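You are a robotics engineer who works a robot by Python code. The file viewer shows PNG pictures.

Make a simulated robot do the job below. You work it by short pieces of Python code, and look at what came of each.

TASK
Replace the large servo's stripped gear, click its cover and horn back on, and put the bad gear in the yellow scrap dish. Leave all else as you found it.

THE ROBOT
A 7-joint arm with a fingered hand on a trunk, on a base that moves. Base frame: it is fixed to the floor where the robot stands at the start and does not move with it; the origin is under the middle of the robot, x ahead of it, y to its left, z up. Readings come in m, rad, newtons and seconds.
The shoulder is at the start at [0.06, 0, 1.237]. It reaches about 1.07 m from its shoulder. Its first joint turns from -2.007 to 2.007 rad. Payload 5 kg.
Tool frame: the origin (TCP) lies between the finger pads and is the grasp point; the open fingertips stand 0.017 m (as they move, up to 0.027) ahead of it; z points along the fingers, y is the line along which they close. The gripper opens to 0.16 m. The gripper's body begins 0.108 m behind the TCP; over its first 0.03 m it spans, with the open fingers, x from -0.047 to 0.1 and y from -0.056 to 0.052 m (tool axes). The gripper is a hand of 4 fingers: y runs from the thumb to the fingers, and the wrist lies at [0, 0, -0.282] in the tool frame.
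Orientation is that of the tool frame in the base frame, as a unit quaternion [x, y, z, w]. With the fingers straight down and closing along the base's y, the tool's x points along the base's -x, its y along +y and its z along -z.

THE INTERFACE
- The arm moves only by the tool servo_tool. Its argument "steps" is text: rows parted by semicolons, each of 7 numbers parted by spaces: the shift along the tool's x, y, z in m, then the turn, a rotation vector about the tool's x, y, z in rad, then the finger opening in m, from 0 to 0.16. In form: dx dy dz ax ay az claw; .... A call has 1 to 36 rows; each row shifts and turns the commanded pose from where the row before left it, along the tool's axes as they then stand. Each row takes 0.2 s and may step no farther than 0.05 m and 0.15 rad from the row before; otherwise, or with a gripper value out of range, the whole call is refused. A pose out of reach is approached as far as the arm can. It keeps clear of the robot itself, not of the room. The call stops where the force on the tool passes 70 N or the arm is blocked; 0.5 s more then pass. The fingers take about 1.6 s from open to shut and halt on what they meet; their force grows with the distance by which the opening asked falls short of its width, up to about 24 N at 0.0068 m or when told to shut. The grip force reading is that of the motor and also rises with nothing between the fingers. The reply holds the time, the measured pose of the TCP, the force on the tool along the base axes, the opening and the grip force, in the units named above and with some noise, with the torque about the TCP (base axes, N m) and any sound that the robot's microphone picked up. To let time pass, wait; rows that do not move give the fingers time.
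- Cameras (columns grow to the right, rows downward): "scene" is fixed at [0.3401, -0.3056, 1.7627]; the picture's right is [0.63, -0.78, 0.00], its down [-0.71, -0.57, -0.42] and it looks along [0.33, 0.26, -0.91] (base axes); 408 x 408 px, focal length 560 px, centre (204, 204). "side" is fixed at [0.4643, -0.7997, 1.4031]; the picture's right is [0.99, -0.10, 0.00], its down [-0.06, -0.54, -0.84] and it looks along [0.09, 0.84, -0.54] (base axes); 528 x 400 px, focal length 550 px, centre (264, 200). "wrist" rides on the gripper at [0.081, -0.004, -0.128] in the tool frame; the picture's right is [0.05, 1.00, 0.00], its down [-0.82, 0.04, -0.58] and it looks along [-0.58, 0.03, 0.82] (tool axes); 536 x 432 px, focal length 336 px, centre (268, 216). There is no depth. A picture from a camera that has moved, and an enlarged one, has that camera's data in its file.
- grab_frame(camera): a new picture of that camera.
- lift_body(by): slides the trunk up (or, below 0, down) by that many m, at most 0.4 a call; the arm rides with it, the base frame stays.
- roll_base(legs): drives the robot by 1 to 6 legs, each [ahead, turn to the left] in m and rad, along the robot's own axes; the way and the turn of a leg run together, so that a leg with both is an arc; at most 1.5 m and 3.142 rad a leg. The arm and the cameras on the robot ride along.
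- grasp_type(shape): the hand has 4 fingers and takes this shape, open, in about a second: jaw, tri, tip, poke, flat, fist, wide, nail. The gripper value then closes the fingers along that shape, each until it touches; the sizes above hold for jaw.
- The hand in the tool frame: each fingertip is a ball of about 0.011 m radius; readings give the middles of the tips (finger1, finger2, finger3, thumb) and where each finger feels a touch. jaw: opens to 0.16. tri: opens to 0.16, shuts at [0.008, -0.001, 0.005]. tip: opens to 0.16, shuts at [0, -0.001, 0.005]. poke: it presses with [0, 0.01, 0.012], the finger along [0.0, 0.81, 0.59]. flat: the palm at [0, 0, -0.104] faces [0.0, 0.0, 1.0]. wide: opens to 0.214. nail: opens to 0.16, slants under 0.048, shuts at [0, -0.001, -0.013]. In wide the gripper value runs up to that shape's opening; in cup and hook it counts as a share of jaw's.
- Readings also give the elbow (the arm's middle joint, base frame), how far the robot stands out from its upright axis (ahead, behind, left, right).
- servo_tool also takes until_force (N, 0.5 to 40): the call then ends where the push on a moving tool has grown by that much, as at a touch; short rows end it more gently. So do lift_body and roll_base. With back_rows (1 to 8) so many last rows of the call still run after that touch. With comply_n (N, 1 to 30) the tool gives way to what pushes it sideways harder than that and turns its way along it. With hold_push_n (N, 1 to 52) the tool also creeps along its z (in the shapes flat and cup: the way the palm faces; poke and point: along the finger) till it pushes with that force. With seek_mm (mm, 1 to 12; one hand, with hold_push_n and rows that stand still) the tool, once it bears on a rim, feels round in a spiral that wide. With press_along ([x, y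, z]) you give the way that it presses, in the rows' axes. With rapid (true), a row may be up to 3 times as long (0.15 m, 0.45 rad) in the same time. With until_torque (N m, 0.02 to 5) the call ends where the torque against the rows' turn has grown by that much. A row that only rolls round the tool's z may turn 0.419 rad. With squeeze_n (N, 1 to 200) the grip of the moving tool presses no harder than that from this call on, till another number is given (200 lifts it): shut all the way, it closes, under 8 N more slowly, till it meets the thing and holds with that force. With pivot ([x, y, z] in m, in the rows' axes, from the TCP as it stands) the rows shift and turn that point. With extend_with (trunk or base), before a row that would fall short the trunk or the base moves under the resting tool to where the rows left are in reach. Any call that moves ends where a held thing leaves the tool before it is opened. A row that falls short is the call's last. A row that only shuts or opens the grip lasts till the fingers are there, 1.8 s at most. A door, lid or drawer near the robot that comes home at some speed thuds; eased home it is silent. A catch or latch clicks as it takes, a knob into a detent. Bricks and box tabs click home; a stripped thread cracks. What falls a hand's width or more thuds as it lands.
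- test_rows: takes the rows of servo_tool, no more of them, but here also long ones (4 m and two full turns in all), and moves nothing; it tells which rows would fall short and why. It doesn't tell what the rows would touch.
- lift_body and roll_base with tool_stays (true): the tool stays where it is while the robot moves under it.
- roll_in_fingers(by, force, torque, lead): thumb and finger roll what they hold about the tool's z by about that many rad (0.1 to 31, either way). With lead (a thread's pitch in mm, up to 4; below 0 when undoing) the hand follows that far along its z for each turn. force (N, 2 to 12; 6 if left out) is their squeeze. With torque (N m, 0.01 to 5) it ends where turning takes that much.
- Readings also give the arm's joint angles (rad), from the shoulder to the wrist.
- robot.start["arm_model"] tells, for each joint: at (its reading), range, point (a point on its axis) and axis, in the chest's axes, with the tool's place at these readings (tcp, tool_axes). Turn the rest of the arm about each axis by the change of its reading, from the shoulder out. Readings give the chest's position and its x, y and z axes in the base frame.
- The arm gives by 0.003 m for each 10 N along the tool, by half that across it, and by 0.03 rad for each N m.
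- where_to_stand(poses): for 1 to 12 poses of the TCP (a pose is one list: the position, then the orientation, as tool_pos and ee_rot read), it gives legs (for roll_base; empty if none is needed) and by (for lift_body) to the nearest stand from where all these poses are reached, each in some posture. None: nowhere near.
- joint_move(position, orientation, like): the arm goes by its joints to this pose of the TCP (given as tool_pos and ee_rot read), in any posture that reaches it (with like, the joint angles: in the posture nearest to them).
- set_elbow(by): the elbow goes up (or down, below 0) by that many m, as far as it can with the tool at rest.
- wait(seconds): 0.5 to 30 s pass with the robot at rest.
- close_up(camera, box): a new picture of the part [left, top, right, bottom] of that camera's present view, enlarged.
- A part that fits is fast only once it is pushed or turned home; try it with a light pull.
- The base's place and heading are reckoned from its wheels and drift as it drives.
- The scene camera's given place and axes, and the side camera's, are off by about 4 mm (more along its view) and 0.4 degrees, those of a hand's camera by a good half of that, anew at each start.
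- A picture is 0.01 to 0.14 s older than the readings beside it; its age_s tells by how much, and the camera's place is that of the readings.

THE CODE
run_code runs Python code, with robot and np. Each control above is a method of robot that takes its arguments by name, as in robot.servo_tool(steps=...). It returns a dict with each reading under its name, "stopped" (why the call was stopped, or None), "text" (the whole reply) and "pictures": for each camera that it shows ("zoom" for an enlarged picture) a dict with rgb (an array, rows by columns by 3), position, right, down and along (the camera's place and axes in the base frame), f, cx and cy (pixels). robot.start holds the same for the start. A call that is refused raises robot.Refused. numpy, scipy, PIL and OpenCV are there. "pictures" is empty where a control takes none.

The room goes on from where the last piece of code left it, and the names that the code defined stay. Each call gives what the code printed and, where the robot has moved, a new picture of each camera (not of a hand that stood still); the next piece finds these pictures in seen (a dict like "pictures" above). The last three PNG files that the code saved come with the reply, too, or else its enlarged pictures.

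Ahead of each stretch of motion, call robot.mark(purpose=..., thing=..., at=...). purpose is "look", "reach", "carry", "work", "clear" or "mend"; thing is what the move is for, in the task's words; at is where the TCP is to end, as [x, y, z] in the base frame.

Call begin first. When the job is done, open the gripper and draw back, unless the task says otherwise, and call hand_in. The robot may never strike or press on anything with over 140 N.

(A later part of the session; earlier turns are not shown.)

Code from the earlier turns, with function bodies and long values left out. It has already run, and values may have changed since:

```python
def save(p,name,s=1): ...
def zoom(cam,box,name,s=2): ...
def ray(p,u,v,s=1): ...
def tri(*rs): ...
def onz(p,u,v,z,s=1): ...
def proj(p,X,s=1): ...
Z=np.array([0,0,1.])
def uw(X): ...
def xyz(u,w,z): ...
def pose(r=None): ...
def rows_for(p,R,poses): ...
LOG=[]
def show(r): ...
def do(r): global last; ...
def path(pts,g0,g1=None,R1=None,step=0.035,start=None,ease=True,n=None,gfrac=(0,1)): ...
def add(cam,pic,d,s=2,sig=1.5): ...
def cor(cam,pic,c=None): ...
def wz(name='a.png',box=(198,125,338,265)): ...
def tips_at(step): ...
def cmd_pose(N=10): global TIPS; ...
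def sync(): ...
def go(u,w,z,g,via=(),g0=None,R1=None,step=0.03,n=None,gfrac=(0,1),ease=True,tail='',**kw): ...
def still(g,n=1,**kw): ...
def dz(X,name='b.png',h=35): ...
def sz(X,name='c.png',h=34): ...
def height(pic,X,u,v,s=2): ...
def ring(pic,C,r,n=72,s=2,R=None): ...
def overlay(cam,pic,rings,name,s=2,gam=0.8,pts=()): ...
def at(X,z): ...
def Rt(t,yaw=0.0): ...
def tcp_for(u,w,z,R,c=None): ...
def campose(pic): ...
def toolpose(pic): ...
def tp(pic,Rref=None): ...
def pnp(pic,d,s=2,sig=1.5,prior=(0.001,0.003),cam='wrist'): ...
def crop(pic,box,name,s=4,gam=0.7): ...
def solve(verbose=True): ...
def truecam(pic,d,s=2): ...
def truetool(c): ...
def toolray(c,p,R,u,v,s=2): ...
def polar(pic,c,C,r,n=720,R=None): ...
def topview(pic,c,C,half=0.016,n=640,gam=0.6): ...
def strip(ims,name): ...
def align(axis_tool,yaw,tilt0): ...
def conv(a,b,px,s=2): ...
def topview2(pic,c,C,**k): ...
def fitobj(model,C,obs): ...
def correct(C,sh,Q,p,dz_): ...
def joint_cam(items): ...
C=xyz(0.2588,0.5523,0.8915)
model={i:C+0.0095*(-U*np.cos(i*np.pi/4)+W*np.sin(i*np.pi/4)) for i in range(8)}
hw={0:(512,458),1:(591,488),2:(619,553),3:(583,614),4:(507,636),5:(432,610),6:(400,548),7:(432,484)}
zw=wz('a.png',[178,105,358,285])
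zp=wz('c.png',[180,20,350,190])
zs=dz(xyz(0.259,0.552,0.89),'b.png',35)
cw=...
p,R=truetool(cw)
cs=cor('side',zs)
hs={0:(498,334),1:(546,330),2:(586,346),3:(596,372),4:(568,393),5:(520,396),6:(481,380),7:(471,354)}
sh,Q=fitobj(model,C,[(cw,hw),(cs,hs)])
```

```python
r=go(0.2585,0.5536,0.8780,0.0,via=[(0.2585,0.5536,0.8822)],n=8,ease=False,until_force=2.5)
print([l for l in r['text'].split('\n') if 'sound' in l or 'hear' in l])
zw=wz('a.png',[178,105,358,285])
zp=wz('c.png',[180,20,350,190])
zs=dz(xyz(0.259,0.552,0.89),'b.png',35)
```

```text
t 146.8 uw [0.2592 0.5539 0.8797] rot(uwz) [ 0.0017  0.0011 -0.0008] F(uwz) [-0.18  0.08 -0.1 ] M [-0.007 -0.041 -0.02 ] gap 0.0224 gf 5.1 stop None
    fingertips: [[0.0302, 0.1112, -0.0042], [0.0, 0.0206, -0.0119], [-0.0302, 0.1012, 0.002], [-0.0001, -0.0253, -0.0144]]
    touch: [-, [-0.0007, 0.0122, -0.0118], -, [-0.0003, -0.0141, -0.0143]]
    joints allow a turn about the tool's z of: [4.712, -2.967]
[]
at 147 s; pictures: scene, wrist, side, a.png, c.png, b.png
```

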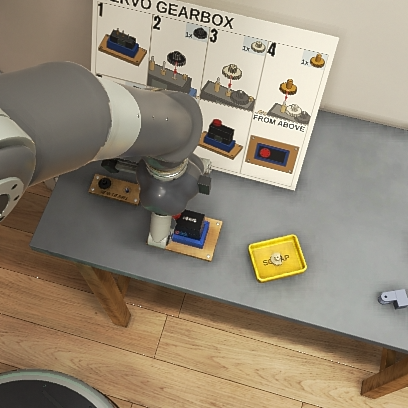

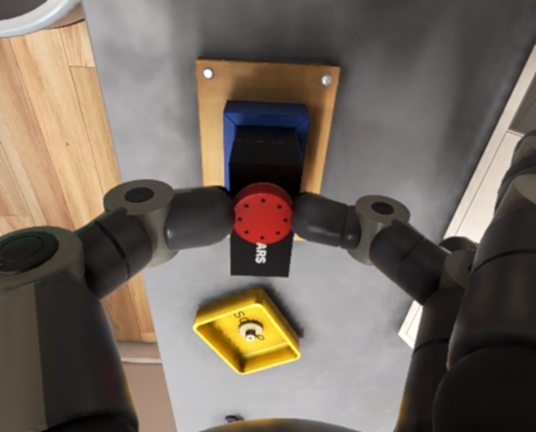

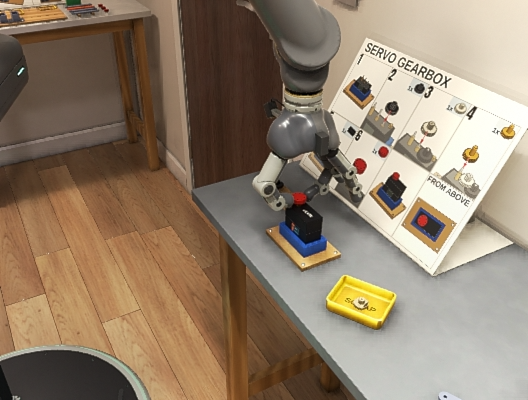

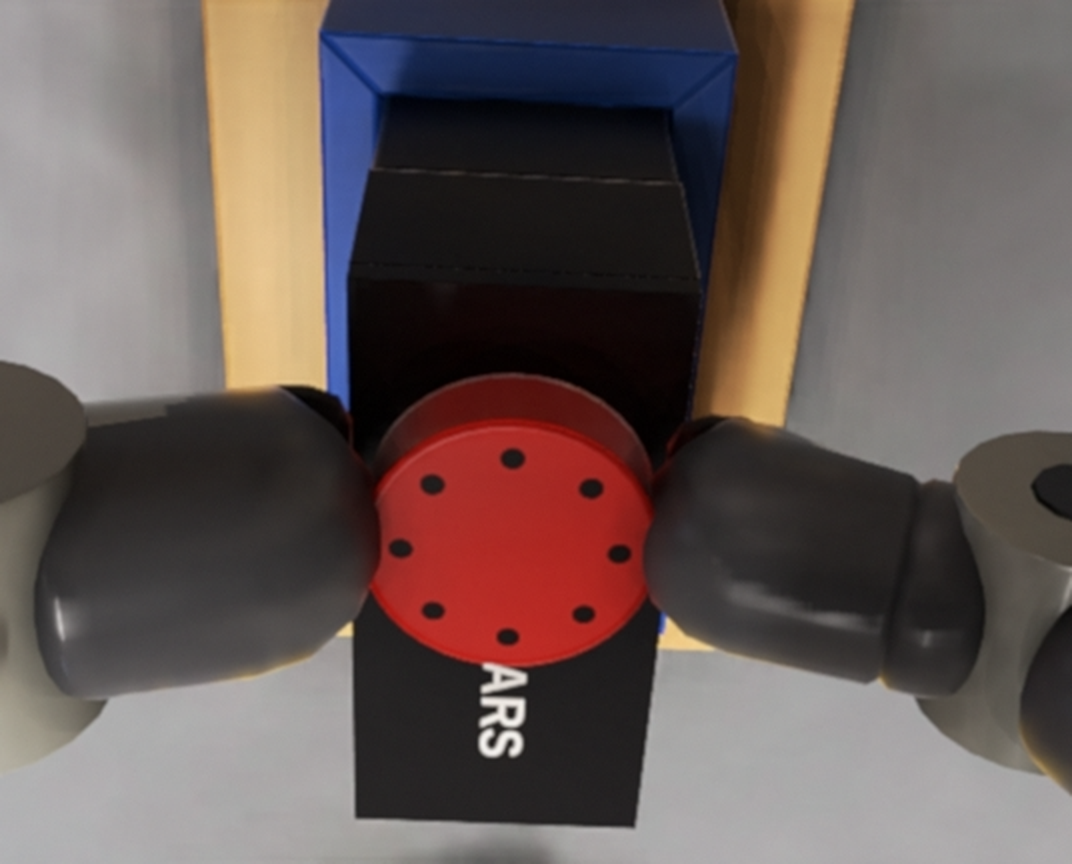

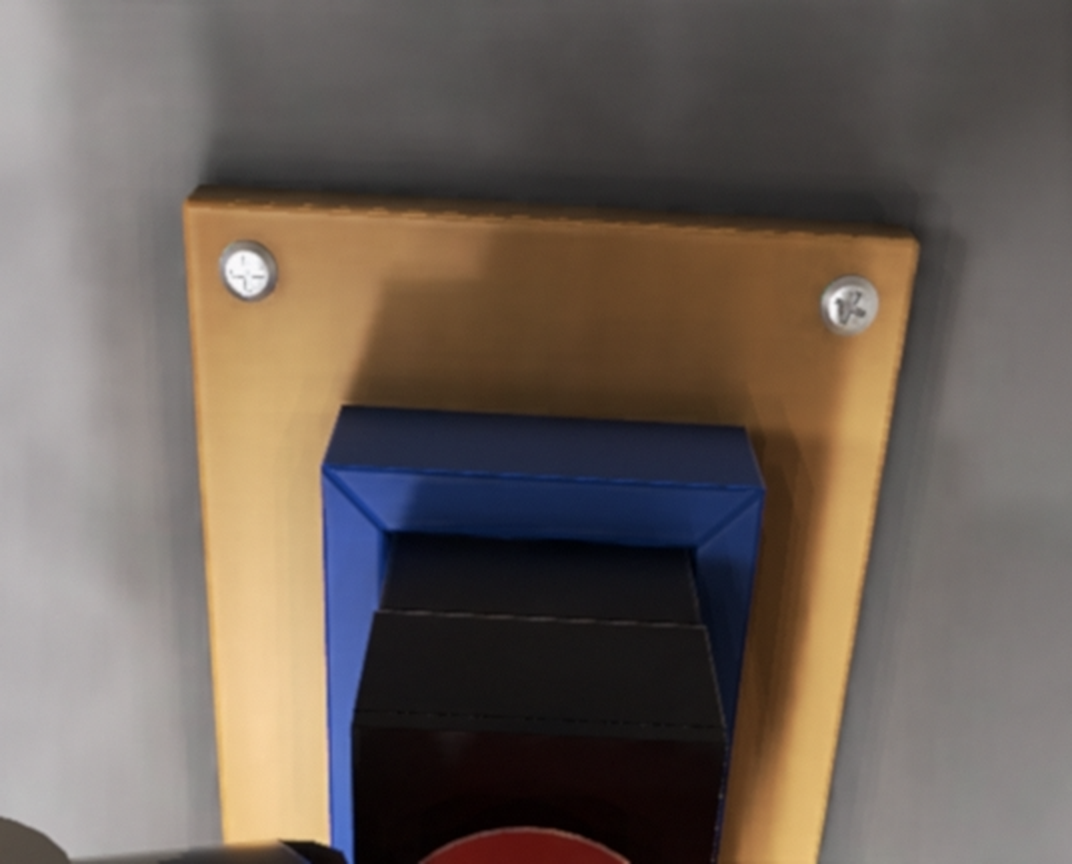

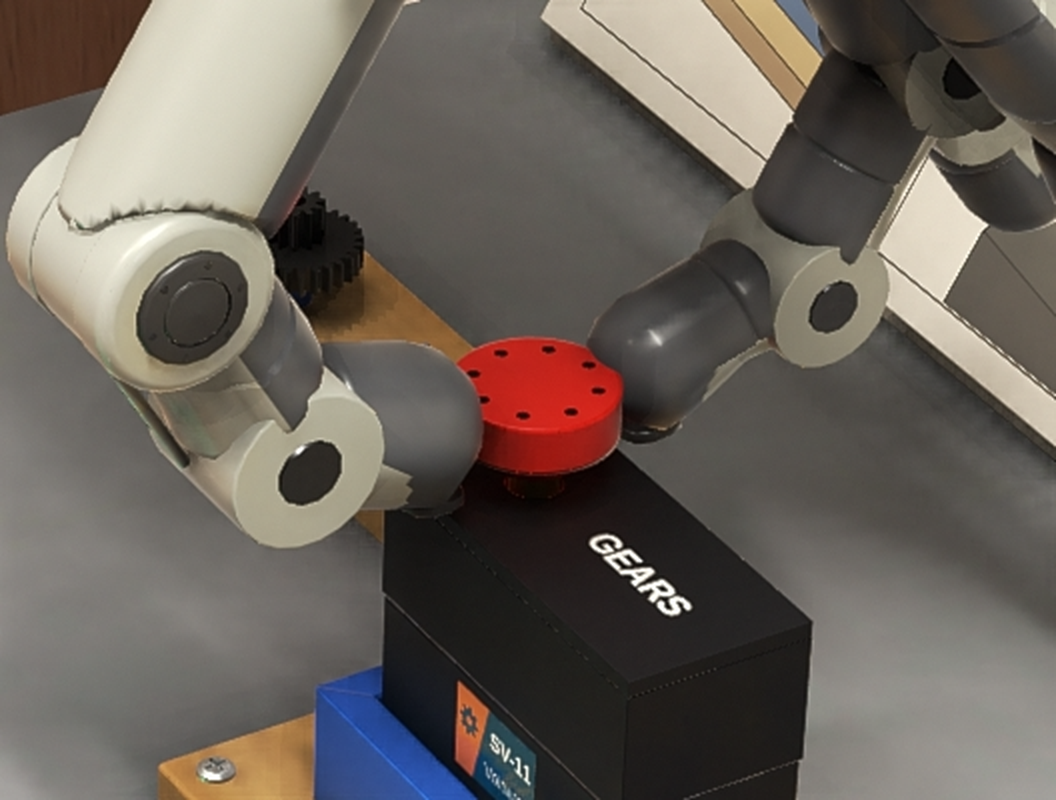

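```python
robot.mark(purpose='work',thing='horn',at=[float(v) for v in xyz(0.2586,0.5538,0.875)])
r=go(0.2586,0.5538,0.8730,0.0,n=8,ease=False,until_force=8,squeeze_n=10)
print(r['text'])
zw=wz('a.png',[178,105,358,285])
zs=dz(xyz(0.259,0.552,0.89),'b.png',35)
```

```text
t 148.6 uw [0.2579 0.5543 0.8764] rot(uwz) [ 0.0044  0.0005 -0.0008] F(uwz) [-0.68  0.95  5.1 ] M [0.021 0.024 0.03 ] gap 0.021 gf 10.1 stop None
    fingertips: [[0.0296, 0.0944, 0.005], [-0.0003, 0.0194, -0.0122], [-0.0305, 0.0937, 0.0038], [-0.0004, -0.0239, -0.0147]]
    touch: [-, [0.0003, 0.0129, -0.0124], -, [-0.0012, -0.0134, -0.0152]]
    joints allow a turn about the tool's z of: [4.712, -2.967]
    heard: snap
time: 148.6
tool_pos: [0.6111, -0.0176, 0.8764]
ee_rot: [0.55, 0.835, 0.002, 0.001]
ft_force: [0.6, 1.0, 5.1]
moment: [0.03, -0.01, 0.03]
finger_gap: 0.021
gripper_force: 10.1
shape: nail
fingertips: [[0.0296, 0.0944, 0.005], [-0.0003, 0.0194, -0.0122], [-0.0305, 0.0937, 0.0038], [-0.0004, -0.0239, -0.0147]]
touch: [-, [0.0003, 0.0129, -0.0124], -, [-0.0012, -0.0134, -0.0152]]
joint angles: [0.253, 0.843, 0.279, 1.768, -0.555, 0.675, -0.321]
elbow: [0.3676, -0.0708, 1.4645]
joints allow a turn about the tool's z of: [4.712, -2.967]
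trunk travel left (down, up): [-0.845, 0.145]
robot x, y, heading: [0.0007, 0.0009, 0.0]
stands out: [0.725, 0.302, 0.345, 0.345]
chest position: [0.0012, 0.0005, 1.2359]
chest axes: [[1.0, 0.0, 0.0001], [0.0, 1.0, 0.0], [-0.0001, 0.0, 1.0]]
heard: snap
at 149 s; pictures: scene, wrist, side, a.png, b.png
```

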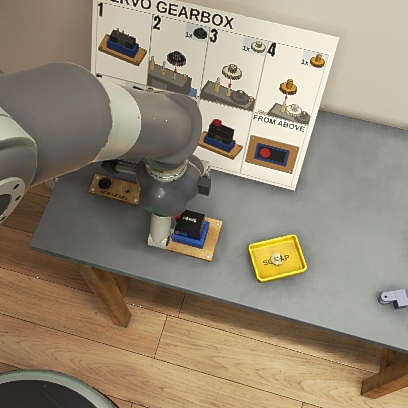

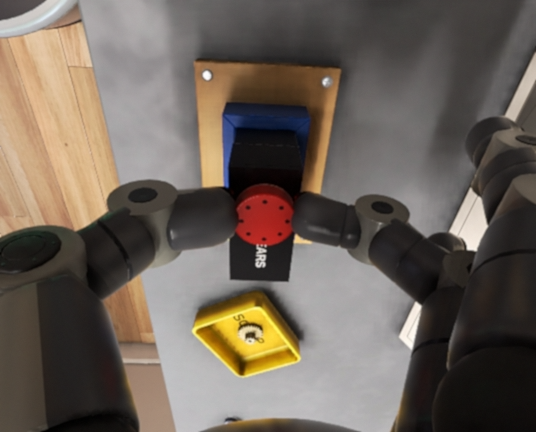

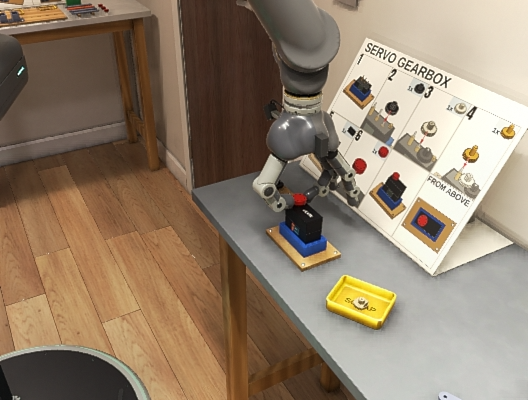

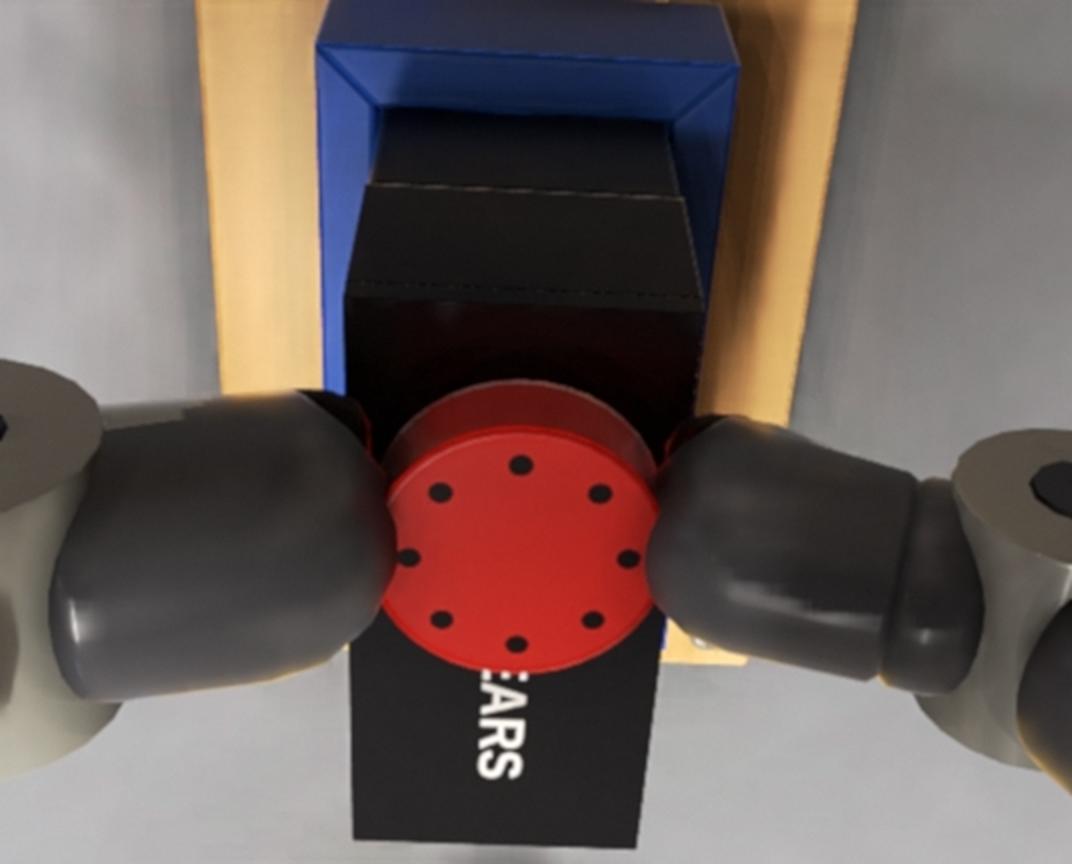

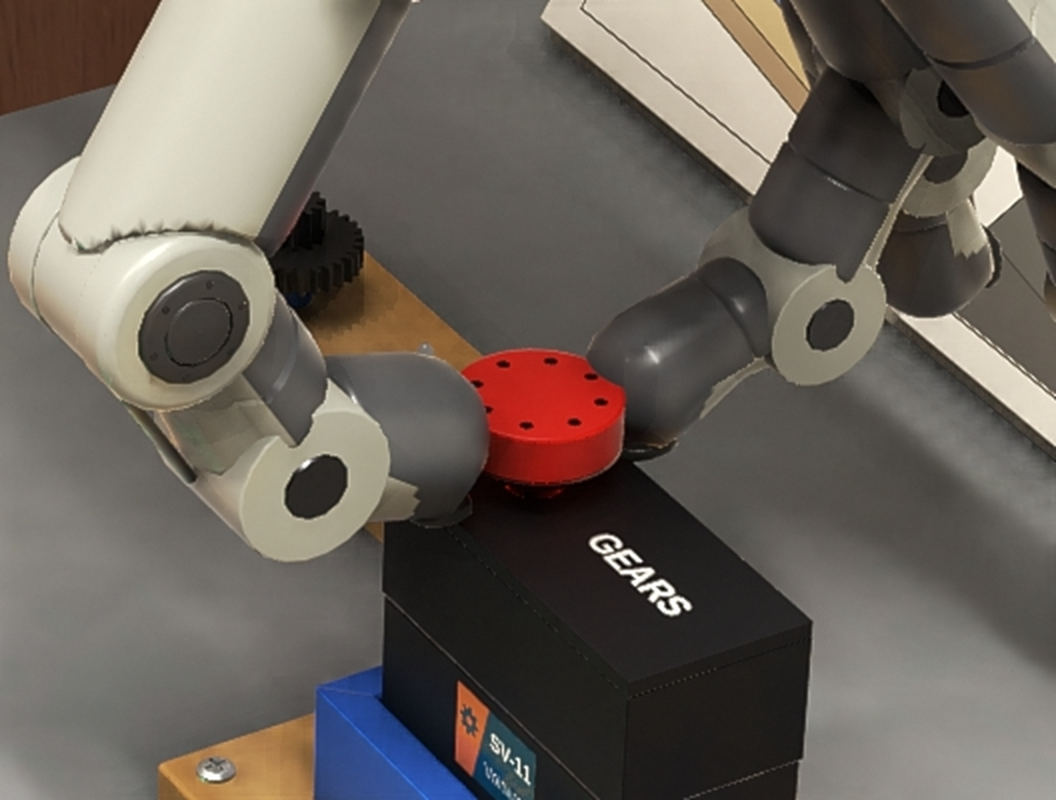

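```python
still='; 0 0 0 0 0 0 0'*3
r=go(0.2586,0.5538,0.8755,0.0,n=3,ease=False,tail=still)
import re
def meanf(r):
    m=re.search(r'mean force: \[(.*?)\]',r['text']); return np.array([float(v) for v in m.group(1).split(',')])
f1=meanf(r)[2]; k=max(1.0,(5.1-f1)/2.5); print(f1,k)
if f1>-1.0:
    dzp=min(0.0025,(f1+1.5)/k*0.001)
    r=go(0.2586,0.5538,0.8755+dzp,0.0,n=2,ease=False,tail=still)
    print(dzp,meanf(r))
zw=wz('a.png',[178,105,358,285])
zs=dz(xyz(0.259,0.552,0.89),'b.png',35)
```

```text
t 149.9 uw [0.2587 0.5526 0.8761] rot(uwz) [ 0.0017  0.0011 -0.0008] F(uwz) [0.62 0.93 1.2 ] M [ 0.035  0.007 -0.01 ] gap 0.0204 gf 9.6 stop None
    mean force: [1.27, 0.52, 1.72]
    fingertips: [[0.0296, 0.0944, 0.005], [-0.0003, 0.0194, -0.0122], [-0.0305, 0.0937, 0.0038], [-0.0004, -0.0239, -0.0147]]
    touch: [-, [0.001, 0.0124, -0.0125], -, [-0.0012, -0.0124, -0.0134]]
    joints allow a turn about the tool's z of: [4.712, -2.967]
1.72 1.3519999999999999
t 151.0 uw [0.258  0.5539 0.8774] rot(uwz) [ 0.0017  0.0011 -0.0008] F(uwz) [-0.54  0.78 -0.7 ] M [ 0.009 -0.004 -0.04 ] gap 0.0202 gf 9.6 stop None
    mean force: [1.02, 0.34, -0.48]
    fingertips: [[0.0296, 0.0944, 0.005], [-0.0009, 0.021, -0.0119], [-0.0305, 0.0937, 0.0038], [-0.0004, -0.0239, -0.0147]]
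    touch: [-, [-0.0005, 0.0129, -0.0126], -, [-0.0014, -0.0126, -0.0143]]
    joints allow a turn about the tool's z of: [4.712, -2.967]
0.002381656804733728 [ 1.02  0.34 -0.48]
at 151 s; pictures: scene, wrist, side, a.png, b.png
```

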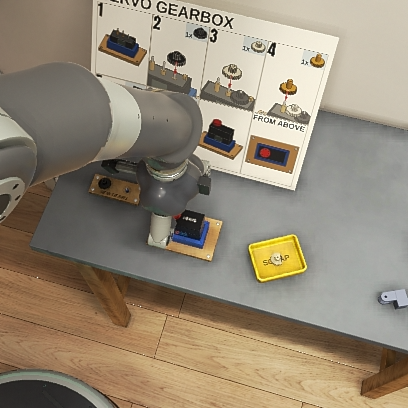

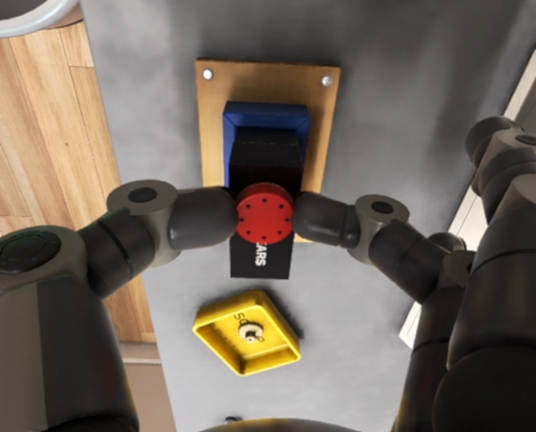

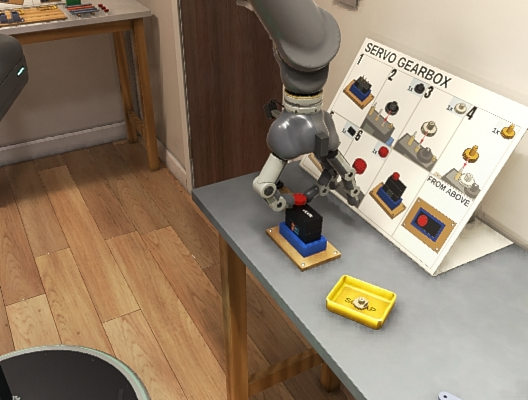

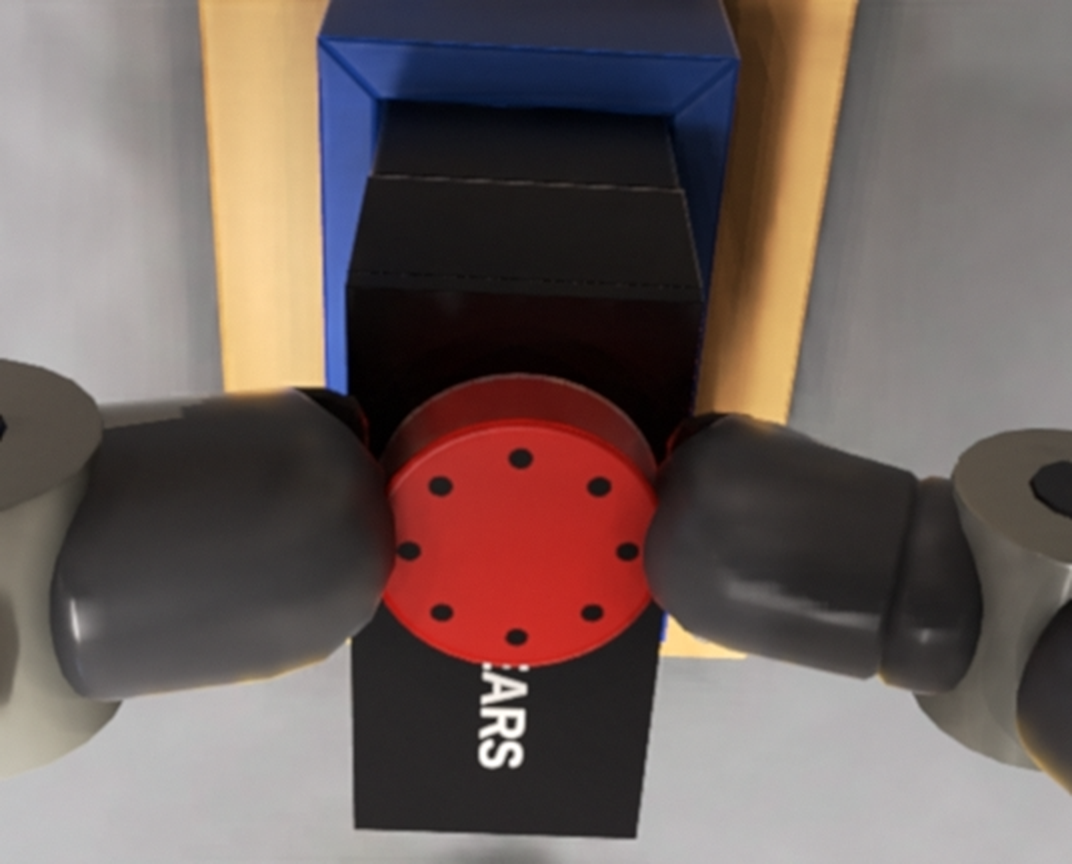

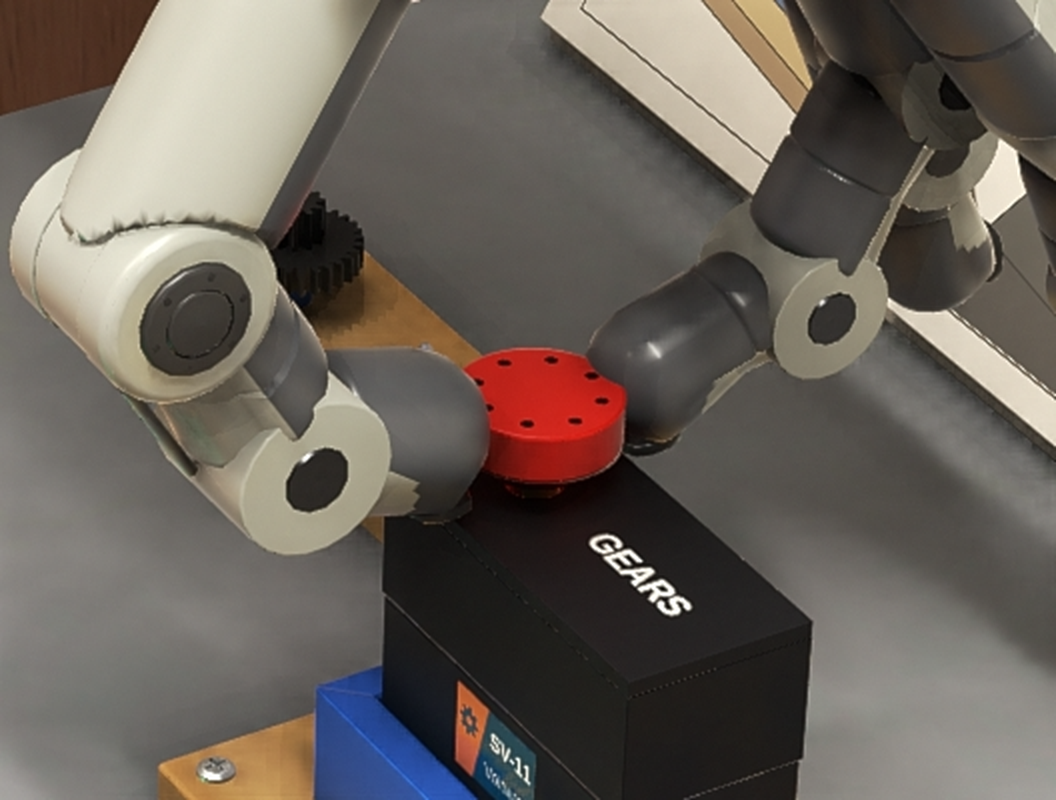

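```python
r=go(0.2586,0.5538,0.8793,0.0,n=2,ease=False,tail=still)
zw=wz('a.png',[178,105,358,285])
zs=dz(xyz(0.259,0.552,0.89),'b.png',35)
```

```text
t 152.1 uw [0.259  0.5522 0.8788] rot(uwz) [ 0.0017  0.0011 -0.0008] F(uwz) [-0.71  0.63 -1.3 ] M [ 0.028 -0.012 -0.02 ] gap 0.0202 gf 9.9 stop None
    mean force: [0.72, -0.04, -0.97]
    fingertips: [[0.0296, 0.0944, 0.005], [0.0, 0.0197, -0.012], [-0.0305, 0.0937, 0.0038], [0.0002, -0.0239, -0.0141]]
    touch: [-, [0.0001, 0.0134, -0.012], -, [-0.0011, -0.0132, -0.0144]]
    joints allow a turn about the tool's z of: [4.712, -2.967]
at 152 s; pictures: scene, wrist, side, a.png, b.png
```

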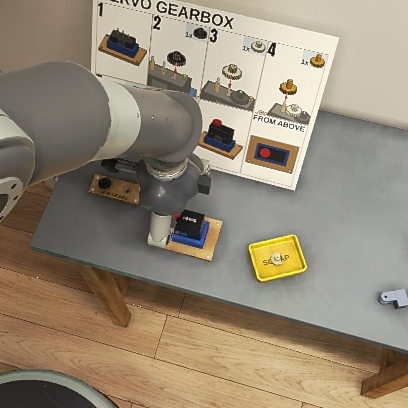

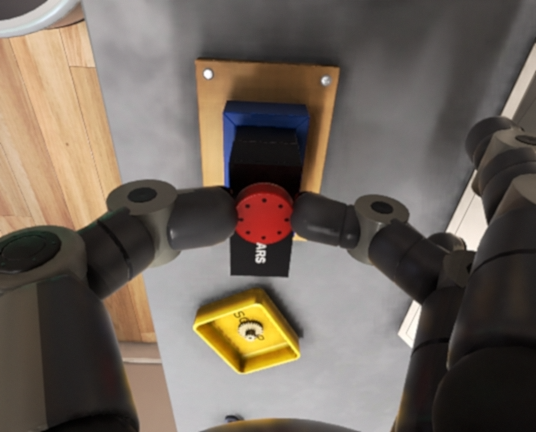

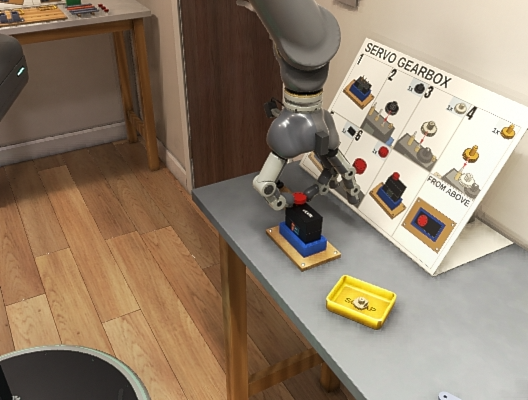

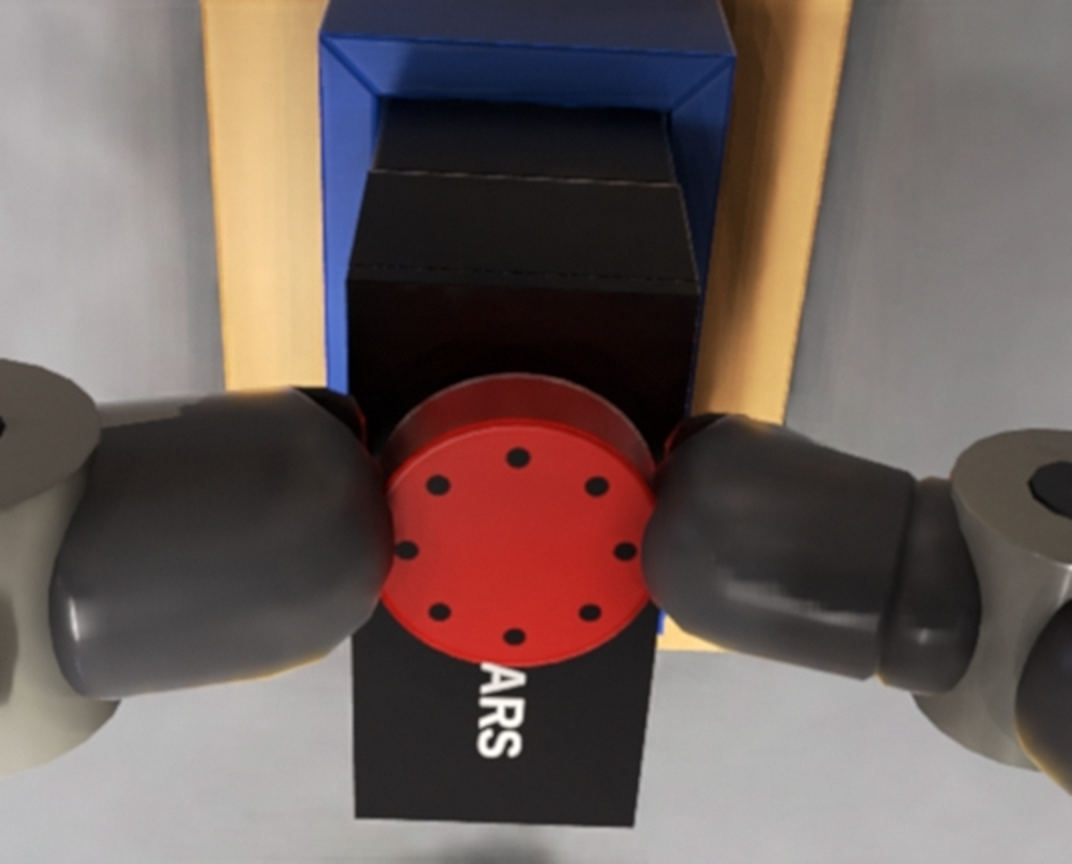

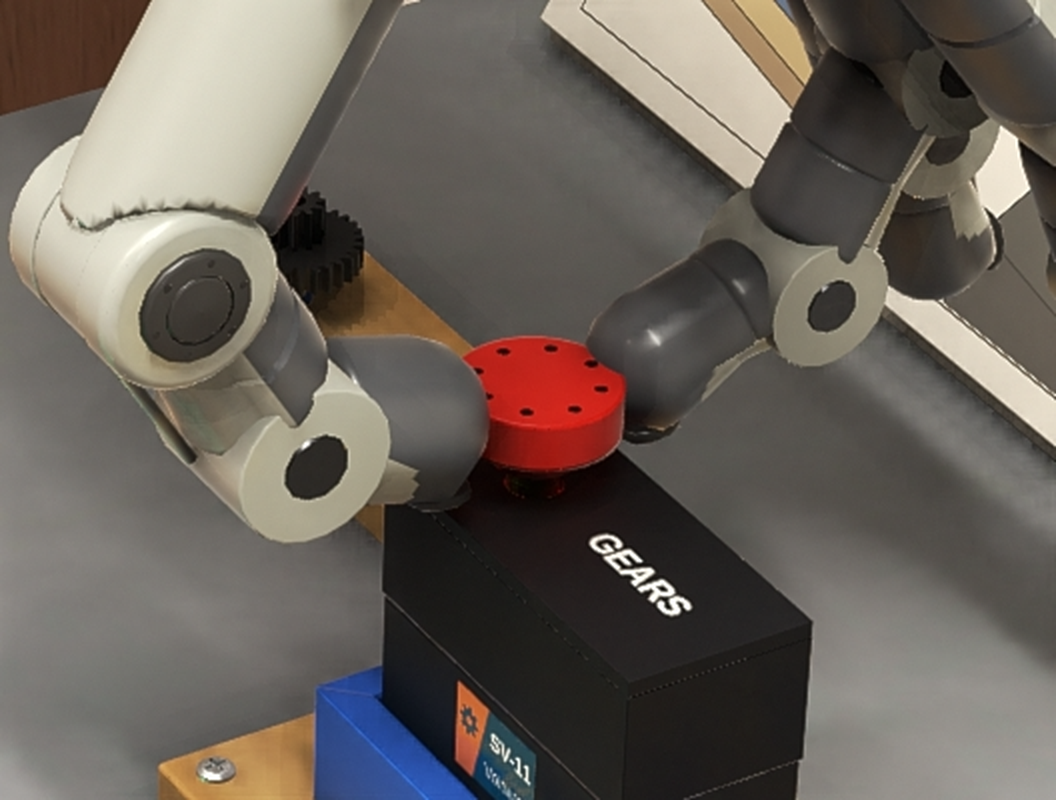

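```python
for i,l in enumerate(LOG[:14]):
    t=l['text']
    ex=[x for x in t.split('\n') if x.startswith(('heard','mean','stopped'))]
    print(i,l['time'],np.round(uw(np.array(l['tool_pos'])),4),l['ft_force'],l['finger_gap'],l['gripper_force'],ex)
cs=cor('side',zs)
for hs_ in [{0:(503,364),1:(550,361),3:(600,402),4:(573,422),5:(526,426)},{0:(503,351),1:(550,348),3:(601,389),4:(574,409),5:(526,412)}]:
    m=np.mean([np.array(hs_[0]),np.array(hs_[4]),np.array(hs_[1]),np.array(hs_[5])],axis=0)
    o,d=ray(cs,*m,2); X,e=tri((o,d),(C,Z)); print(uw(X),e)
zs2=dz(xyz(0.259,0.552,0.88),'b.png',14)
```

```text
0 0.9 [0.4728 0.1988 1.185 ] [0.5, -1.1, 0.0] 0.16 0.1 []
1 4.4 [0.2623 0.545  0.9379] [0.3, 0.3, 0.9] 0.0463 0.0 []
2 5.8 [0.2594 0.5527 0.8938] [0.3, -0.3, 0.4] 0.0349 0.1 []
3 7.3 [0.2578 0.5527 0.8931] [0.6, -0.3, 0.4] 0.0227 16.2 ['mean force: [0.19, -0.26, 0.1]']
4 9.1 [0.2596 0.5544 0.9198] [0.2, -0.1, 0.4] 0.0227 16.4 ['heard: pop, pop']
5 12.0 [0.6061 0.4925 0.8271] [0.2, -1.0, 0.3] 0.0226 15.5 []
6 13.7 [0.607  0.4923 0.8172] [0.0, 0.0, 2.0] 0.0227 16.5 ["stopped in row 6: the force on the tool changed by as much as was asked; the commanded pose now lies on the row's line, as far along as the tool got"]
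7 15.4 [0.607  0.4923 0.817 ] [-0.2, 0.1, 1.0] 0.0373 0.0 ['mean force: [0.03, -0.04, 0.75]']
8 17.2 [0.4499 0.5217 0.9164] [-0.4, 1.3, -0.1] 0.0589 0.1 []
9 18.1 [0.4503 0.5217 0.9159] [-0.4, -0.5, 0.2] 0.1599 0.1 []
10 20.8 [0.2762 0.555  0.8722] [-0.5, -0.7, 0.1] 0.0466 0.0 []
11 22.7 [0.2751 0.5561 0.8733] [1.6, 0.1, 1.2] 0.0283 16.1 ['mean force: [0.58, -0.04, 0.54]']
12 23.7 [0.2762 0.5551 0.8774] [0.5, 0.9, 0.0] 0.0284 16.5 []
13 25.7 [0.2758 0.5567 0.92  ] [-0.2, -0.1, 0.3] 0.0284 15.6 []
[0.2588 0.5523 0.8919] [2.689552919210191e-05, 2.6895529192075952e-05]
[0.2588 0.5523 0.8943] [2.300352026262995e-07, 2.3003520261488512e-07]
at 152 s; pictures: b.png
```

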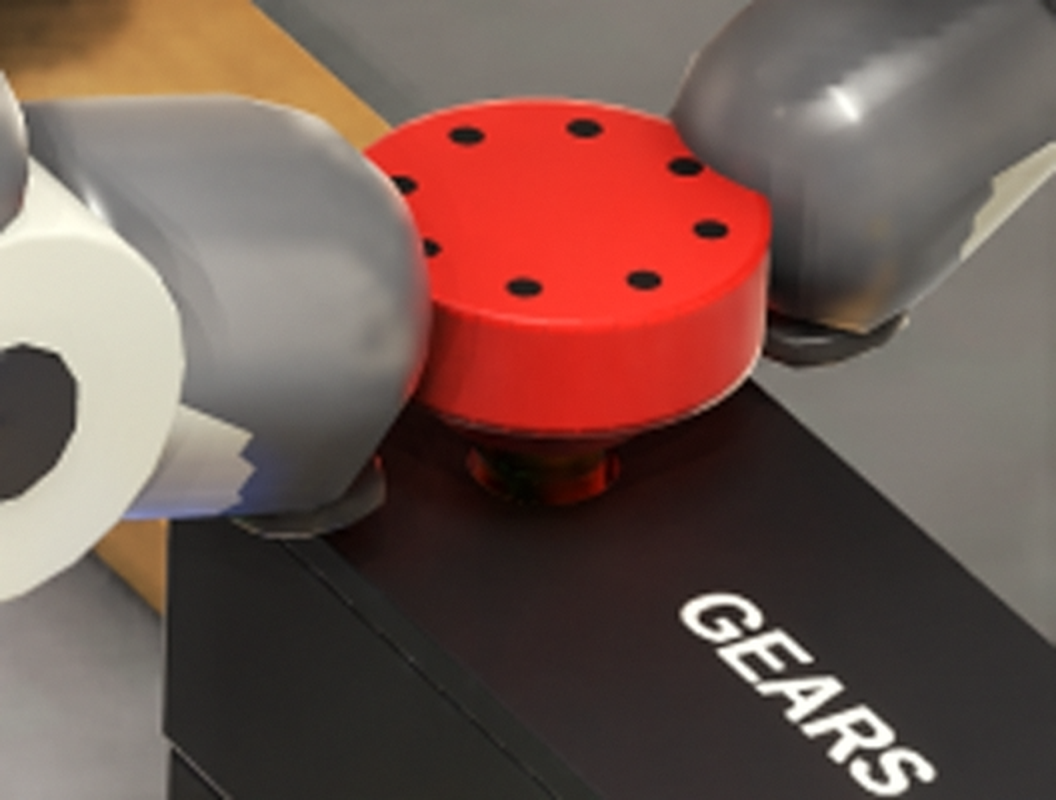

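```python
for i,l in enumerate(LOG):
    t=l['text']
    ex=[x[:60] for x in t.split('\n') if x.startswith(('heard','mean','stopped'))]
    print(i,l['time'],np.round(uw(np.array(l['tool_pos'])),4),l['ft_force'][2],l['finger_gap'],l['gripper_force'],ex)
```

```text
0 0.9 [0.4728 0.1988 1.185 ] 0.0 0.16 0.1 []
1 4.4 [0.2623 0.545  0.9379] 0.9 0.0463 0.0 []
2 5.8 [0.2594 0.5527 0.8938] 0.4 0.0349 0.1 []
3 7.3 [0.2578 0.5527 0.8931] 0.4 0.0227 16.2 ['mean force: [0.19, -0.26, 0.1]']
4 9.1 [0.2596 0.5544 0.9198] 0.4 0.0227 16.4 ['heard: pop, pop']
5 12.0 [0.6061 0.4925 0.8271] 0.3 0.0226 15.5 []
6 13.7 [0.607  0.4923 0.8172] 2.0 0.0227 16.5 ['stopped in row 6: the force on the tool changed by as much a']
7 15.4 [0.607  0.4923 0.817 ] 1.0 0.0373 0.0 ['mean force: [0.03, -0.04, 0.75]']
8 17.2 [0.4499 0.5217 0.9164] -0.1 0.0589 0.1 []
9 18.1 [0.4503 0.5217 0.9159] 0.2 0.1599 0.1 []
10 20.8 [0.2762 0.555  0.8722] 0.1 0.0466 0.0 []
11 22.7 [0.2751 0.5561 0.8733] 1.2 0.0283 16.1 ['mean force: [0.58, -0.04, 0.54]']
12 23.7 [0.2762 0.5551 0.8774] 0.0 0.0284 16.5 []
13 25.7 [0.2758 0.5567 0.92  ] 0.3 0.0284 15.6 []
14 27.8 [0.1263 0.5073 0.8297] 0.3 0.0284 16.4 []
15 29.6 [0.1251 0.5079 0.8213] 0.9 0.0284 15.6 ['stopped in row 6: the force on the tool changed by as much a']
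16 31.0 [0.1247 0.5076 0.8214] 1.0 0.0453 0.0 ['mean force: [0.24, 0.12, 0.27]']
17 32.5 [0.1901 0.5301 0.9151] 0.1 0.0694 0.1 []
18 33.4 [0.19   0.5299 0.915 ] -0.1 0.1596 0.1 []
19 35.7 [0.2582 0.5549 0.8974] 0.1 0.0465 0.1 []
20 37.6 [0.2598 0.5545 0.8867] 0.1 0.0158 0.1 []
21 39.3 [0.2599 0.5544 0.8866] -0.6 0.0047 5.8 ['mean force: [-0.42, -0.09, 0.05]']
22 40.8 [0.2578 0.5539 0.907 ] -0.1 0.0045 5.9 []
23 42.8 [0.37   0.4919 0.8301] -0.2 0.0045 6.4 []
24 44.6 [0.3684 0.4912 0.8233] 0.8 0.0045 6.3 ['stopped in row 6: the force on the tool changed by as much a']
25 46.3 [0.3684 0.4913 0.8231] -0.5 0.017 0.1 ['mean force: [-0.09, -0.16, 0.18]']
26 48.5 [0.2758 0.5541 0.8804] 0.0 0.0349 0.2 []
27 49.7 [0.2733 0.5533 0.8662] 0.5 0.0313 0.2 []
28 51.4 [0.2734 0.5529 0.8662] 0.1 0.0167 2.8 ['mean force: [-0.25, -0.17, 0.11]']
29 53.2 [0.2738 0.5542 0.8914] 0.5 0.017 3.0 []
30 55.5 [0.4512 0.5498 0.8415] 0.8 0.0169 3.0 []
31 56.4 [0.4493 0.5481 0.8302] 0.3 0.0169 3.5 []
32 58.1 [0.4497 0.5475 0.8265] 0.3 0.027 0.0 ['mean force: [-0.13, 0.04, 0.09]']
33 62.1 [0.1471 0.6038 0.8446] -0.2 0.0312 0.1 []
34 63.8 [0.1469 0.6022 0.8288] 0.5 0.0313 0.0 ['stopped in row 4: the force on the tool changed by as much a']
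35 65.3 [0.1466 0.6021 0.8287] 1.7 0.0201 5.8 ['mean force: [0.08, -0.15, 0.73]']
36 66.6 [0.1457 0.6032 0.835 ] 1.2 0.0139 6.1 []
37 68.2 [0.1456 0.6034 0.8348] 0.1 0.0278 0.1 ['mean force: [-0.18, 0.05, 0.67]']
38 69.3 [0.1474 0.6035 0.8856] 0.4 0.0398 0.1 []
39 70.2 [0.1472 0.6036 0.8855] -0.7 0.1597 0.1 []
40 72.7 [0.1475 0.6031 0.8488] -0.1 0.0276 3.7 []
41 74.2 [0.1472 0.6027 0.8954] 0.0 0.0566 0.0 []
42 75.1 [0.1481 0.6019 0.8936] 0.2 0.1596 0.2 []
43 78.2 [0.1472 0.6002 0.8459] -0.1 0.0316 0.1 []
44 79.6 [0.1483 0.6016 0.826 ] 0.3 0.0315 0.1 []
45 80.4 [0.1491 0.6036 0.8262] 0.2 0.0286 0.0 []
46 81.9 [0.1498 0.6034 0.8266] 2.2 0.0188 4.2 ['mean force: [0.65, 0.26, 1.24]']
47 83.5 [0.1489 0.6018 0.8411] 0.7 0.0177 3.8 []
48 88.8 [0.2766 0.5518 0.8864] 0.6 0.0177 3.9 []
49 89.6 [0.2746 0.5535 0.883 ] 0.1 0.0177 4.3 []
50 92.1 [0.2741 0.5523 0.8675] 0.8 0.0177 4.0 []
51 92.9 [0.2747 0.5536 0.8672] 1.1 0.0174 4.1 []
52 94.6 [0.2747 0.5538 0.8668] -0.2 0.0328 0.0 ['mean force: [0.01, -0.13, 0.52]']
53 97.3 [0.368  0.4912 0.8269] -0.4 0.0188 0.0 []
54 98.4 [0.3681 0.4922 0.8233] 0.1 0.0136 0.0 []
55 100.1 [0.3676 0.4921 0.8223] 0.0 0.0059 5.8 ['mean force: [-0.34, -0.16, 0.33]']
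56 101.1 [0.3688 0.4918 0.8334] 0.0 0.0058 5.6 []
57 103.5 [0.2581 0.554  0.8998] 0.9 0.0058 6.0 []
58 104.5 [0.2587 0.5533 0.8949] -1.0 0.0058 6.2 []
59 106.7 [0.2575 0.5531 0.886 ] 1.2 0.006 6.0 ['stopped in row 7: the force on the tool changed by as much a']
60 108.2 [0.2574 0.5531 0.8858] 0.3 0.0205 0.1 ['mean force: [0.17, -0.09, 0.39]']
61 109.9 [0.1869 0.5291 0.916 ] 0.0 0.0591 0.1 []
62 110.8 [0.1869 0.5291 0.9159] -1.0 0.1593 0.2 []
63 112.7 [0.1251 0.5059 0.8659] 0.5 0.0577 3.2 []
64 114.0 [0.1254 0.5061 0.8224] 0.7 0.0444 0.0 []
65 116.0 [0.1254 0.506  0.8226] 0.0 0.0276 15.5 ['mean force: [0.12, 0.03, 0.19]']
66 118.9 [0.2781 0.5521 0.9117] -0.6 0.0276 16.1 []
67 120.6 [0.2764 0.5513 0.8874] 1.2 0.0276 15.4 []
68 121.3 [0.2766 0.5525 0.882 ] 0.3 0.0276 16.0 []
69 123.2 [0.2772 0.5536 0.8736] 2.0 0.0275 15.8 ['heard: snap']
70 124.5 [0.2772 0.5516 0.8731] 0.5 0.0279 15.9 ['stopped in row 4: the force on the tool changed by as much a']
71 125.5 [0.2771 0.5516 0.8733] -1.5 0.0279 15.9 ['mean force: [1.83, -2.12, -1.04]']
72 127.2 [0.2763 0.5513 0.872 ] 0.4 0.045 0.1 ['mean force: [0.02, -0.18, -0.1]']
73 129.3 [0.4188 0.5253 0.9246] 1.6 0.0893 0.1 []
74 130.2 [0.4188 0.5253 0.9247] -0.5 0.1591 0.0 []
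75 133.3 [0.6065 0.4939 0.8248] -0.4 0.0367 0.0 []
76 134.9 [0.6058 0.4892 0.8031] 0.0 0.0312 0.0 []
77 135.9 [0.6059 0.4913 0.7981] 0.7 0.0312 0.1 []
78 137.1 [0.6061 0.4914 0.7978] 0.3 0.0313 0.1 ['stopped in row 4: the force on the tool changed by as much a']
79 138.2 [0.6051 0.4927 0.7998] 3.7 0.0226 5.2 ['mean force: [0.31, 0.15, 0.99]']
80 139.4 [0.6054 0.4908 0.8226] 0.5 0.0224 4.9 []
81 143.2 [0.2591 0.5524 0.8907] 0.1 0.0224 4.8 []
82 144.3 [0.2576 0.5559 0.884 ] -0.1 0.0224 4.8 []
83 145.0 [0.2579 0.5526 0.8823] -0.4 0.0224 4.9 []
84 146.8 [0.2592 0.5539 0.8797] -0.1 0.0224 5.1 []
85 148.6 [0.2579 0.5543 0.8764] 5.1 0.021 10.1 ['heard: snap']
86 149.9 [0.2587 0.5526 0.8761] 1.2 0.0204 9.6 ['mean force: [1.27, 0.52, 1.72]']
87 151.0 [0.258  0.5539 0.8774] -0.7 0.0202 9.6 ['mean force: [1.02, 0.34, -0.48]']
88 152.1 [0.259  0.5522 0.8788] -1.3 0.0202 9.9 ['mean force: [0.72, -0.04, -0.97]']
at 152 s; pictures: none, as the robot has not moved
```

```python
r=go(0.2586,0.5536,0.8742,0.0,n=5,ease=False,tail='; 0 0 0 0 0 0 0'*2)
zw=wz('a.png',[178,105,358,285])
zs=dz(xyz(0.259,0.552,0.89),'b.png',35)
```

```text
t 153.6 uw [0.2578 0.5543 0.8761] rot(uwz) [ 0.0017  0.0011 -0.0008] F(uwz) [-0.09 -0.72  3.8 ] M [ 0.016 -0.039  0.03 ] gap 0.0211 gf 9.9 stop None
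    mean force: [-0.2, -0.17, 4.03]
    fingertips: [[0.0296, 0.0944, 0.005], [0.0, 0.0197, -0.012], [-0.0305, 0.0937, 0.0038], [0.0002, -0.0235, -0.0148]]
    touch: [-, [0.0004, 0.012, -0.0126], -, [-0.0013, -0.0138, -0.0141]]
    joints allow a turn about the tool's z of: [4.712, -2.967]
at 154 s; pictures: scene, wrist, side, a.png, b.png
```

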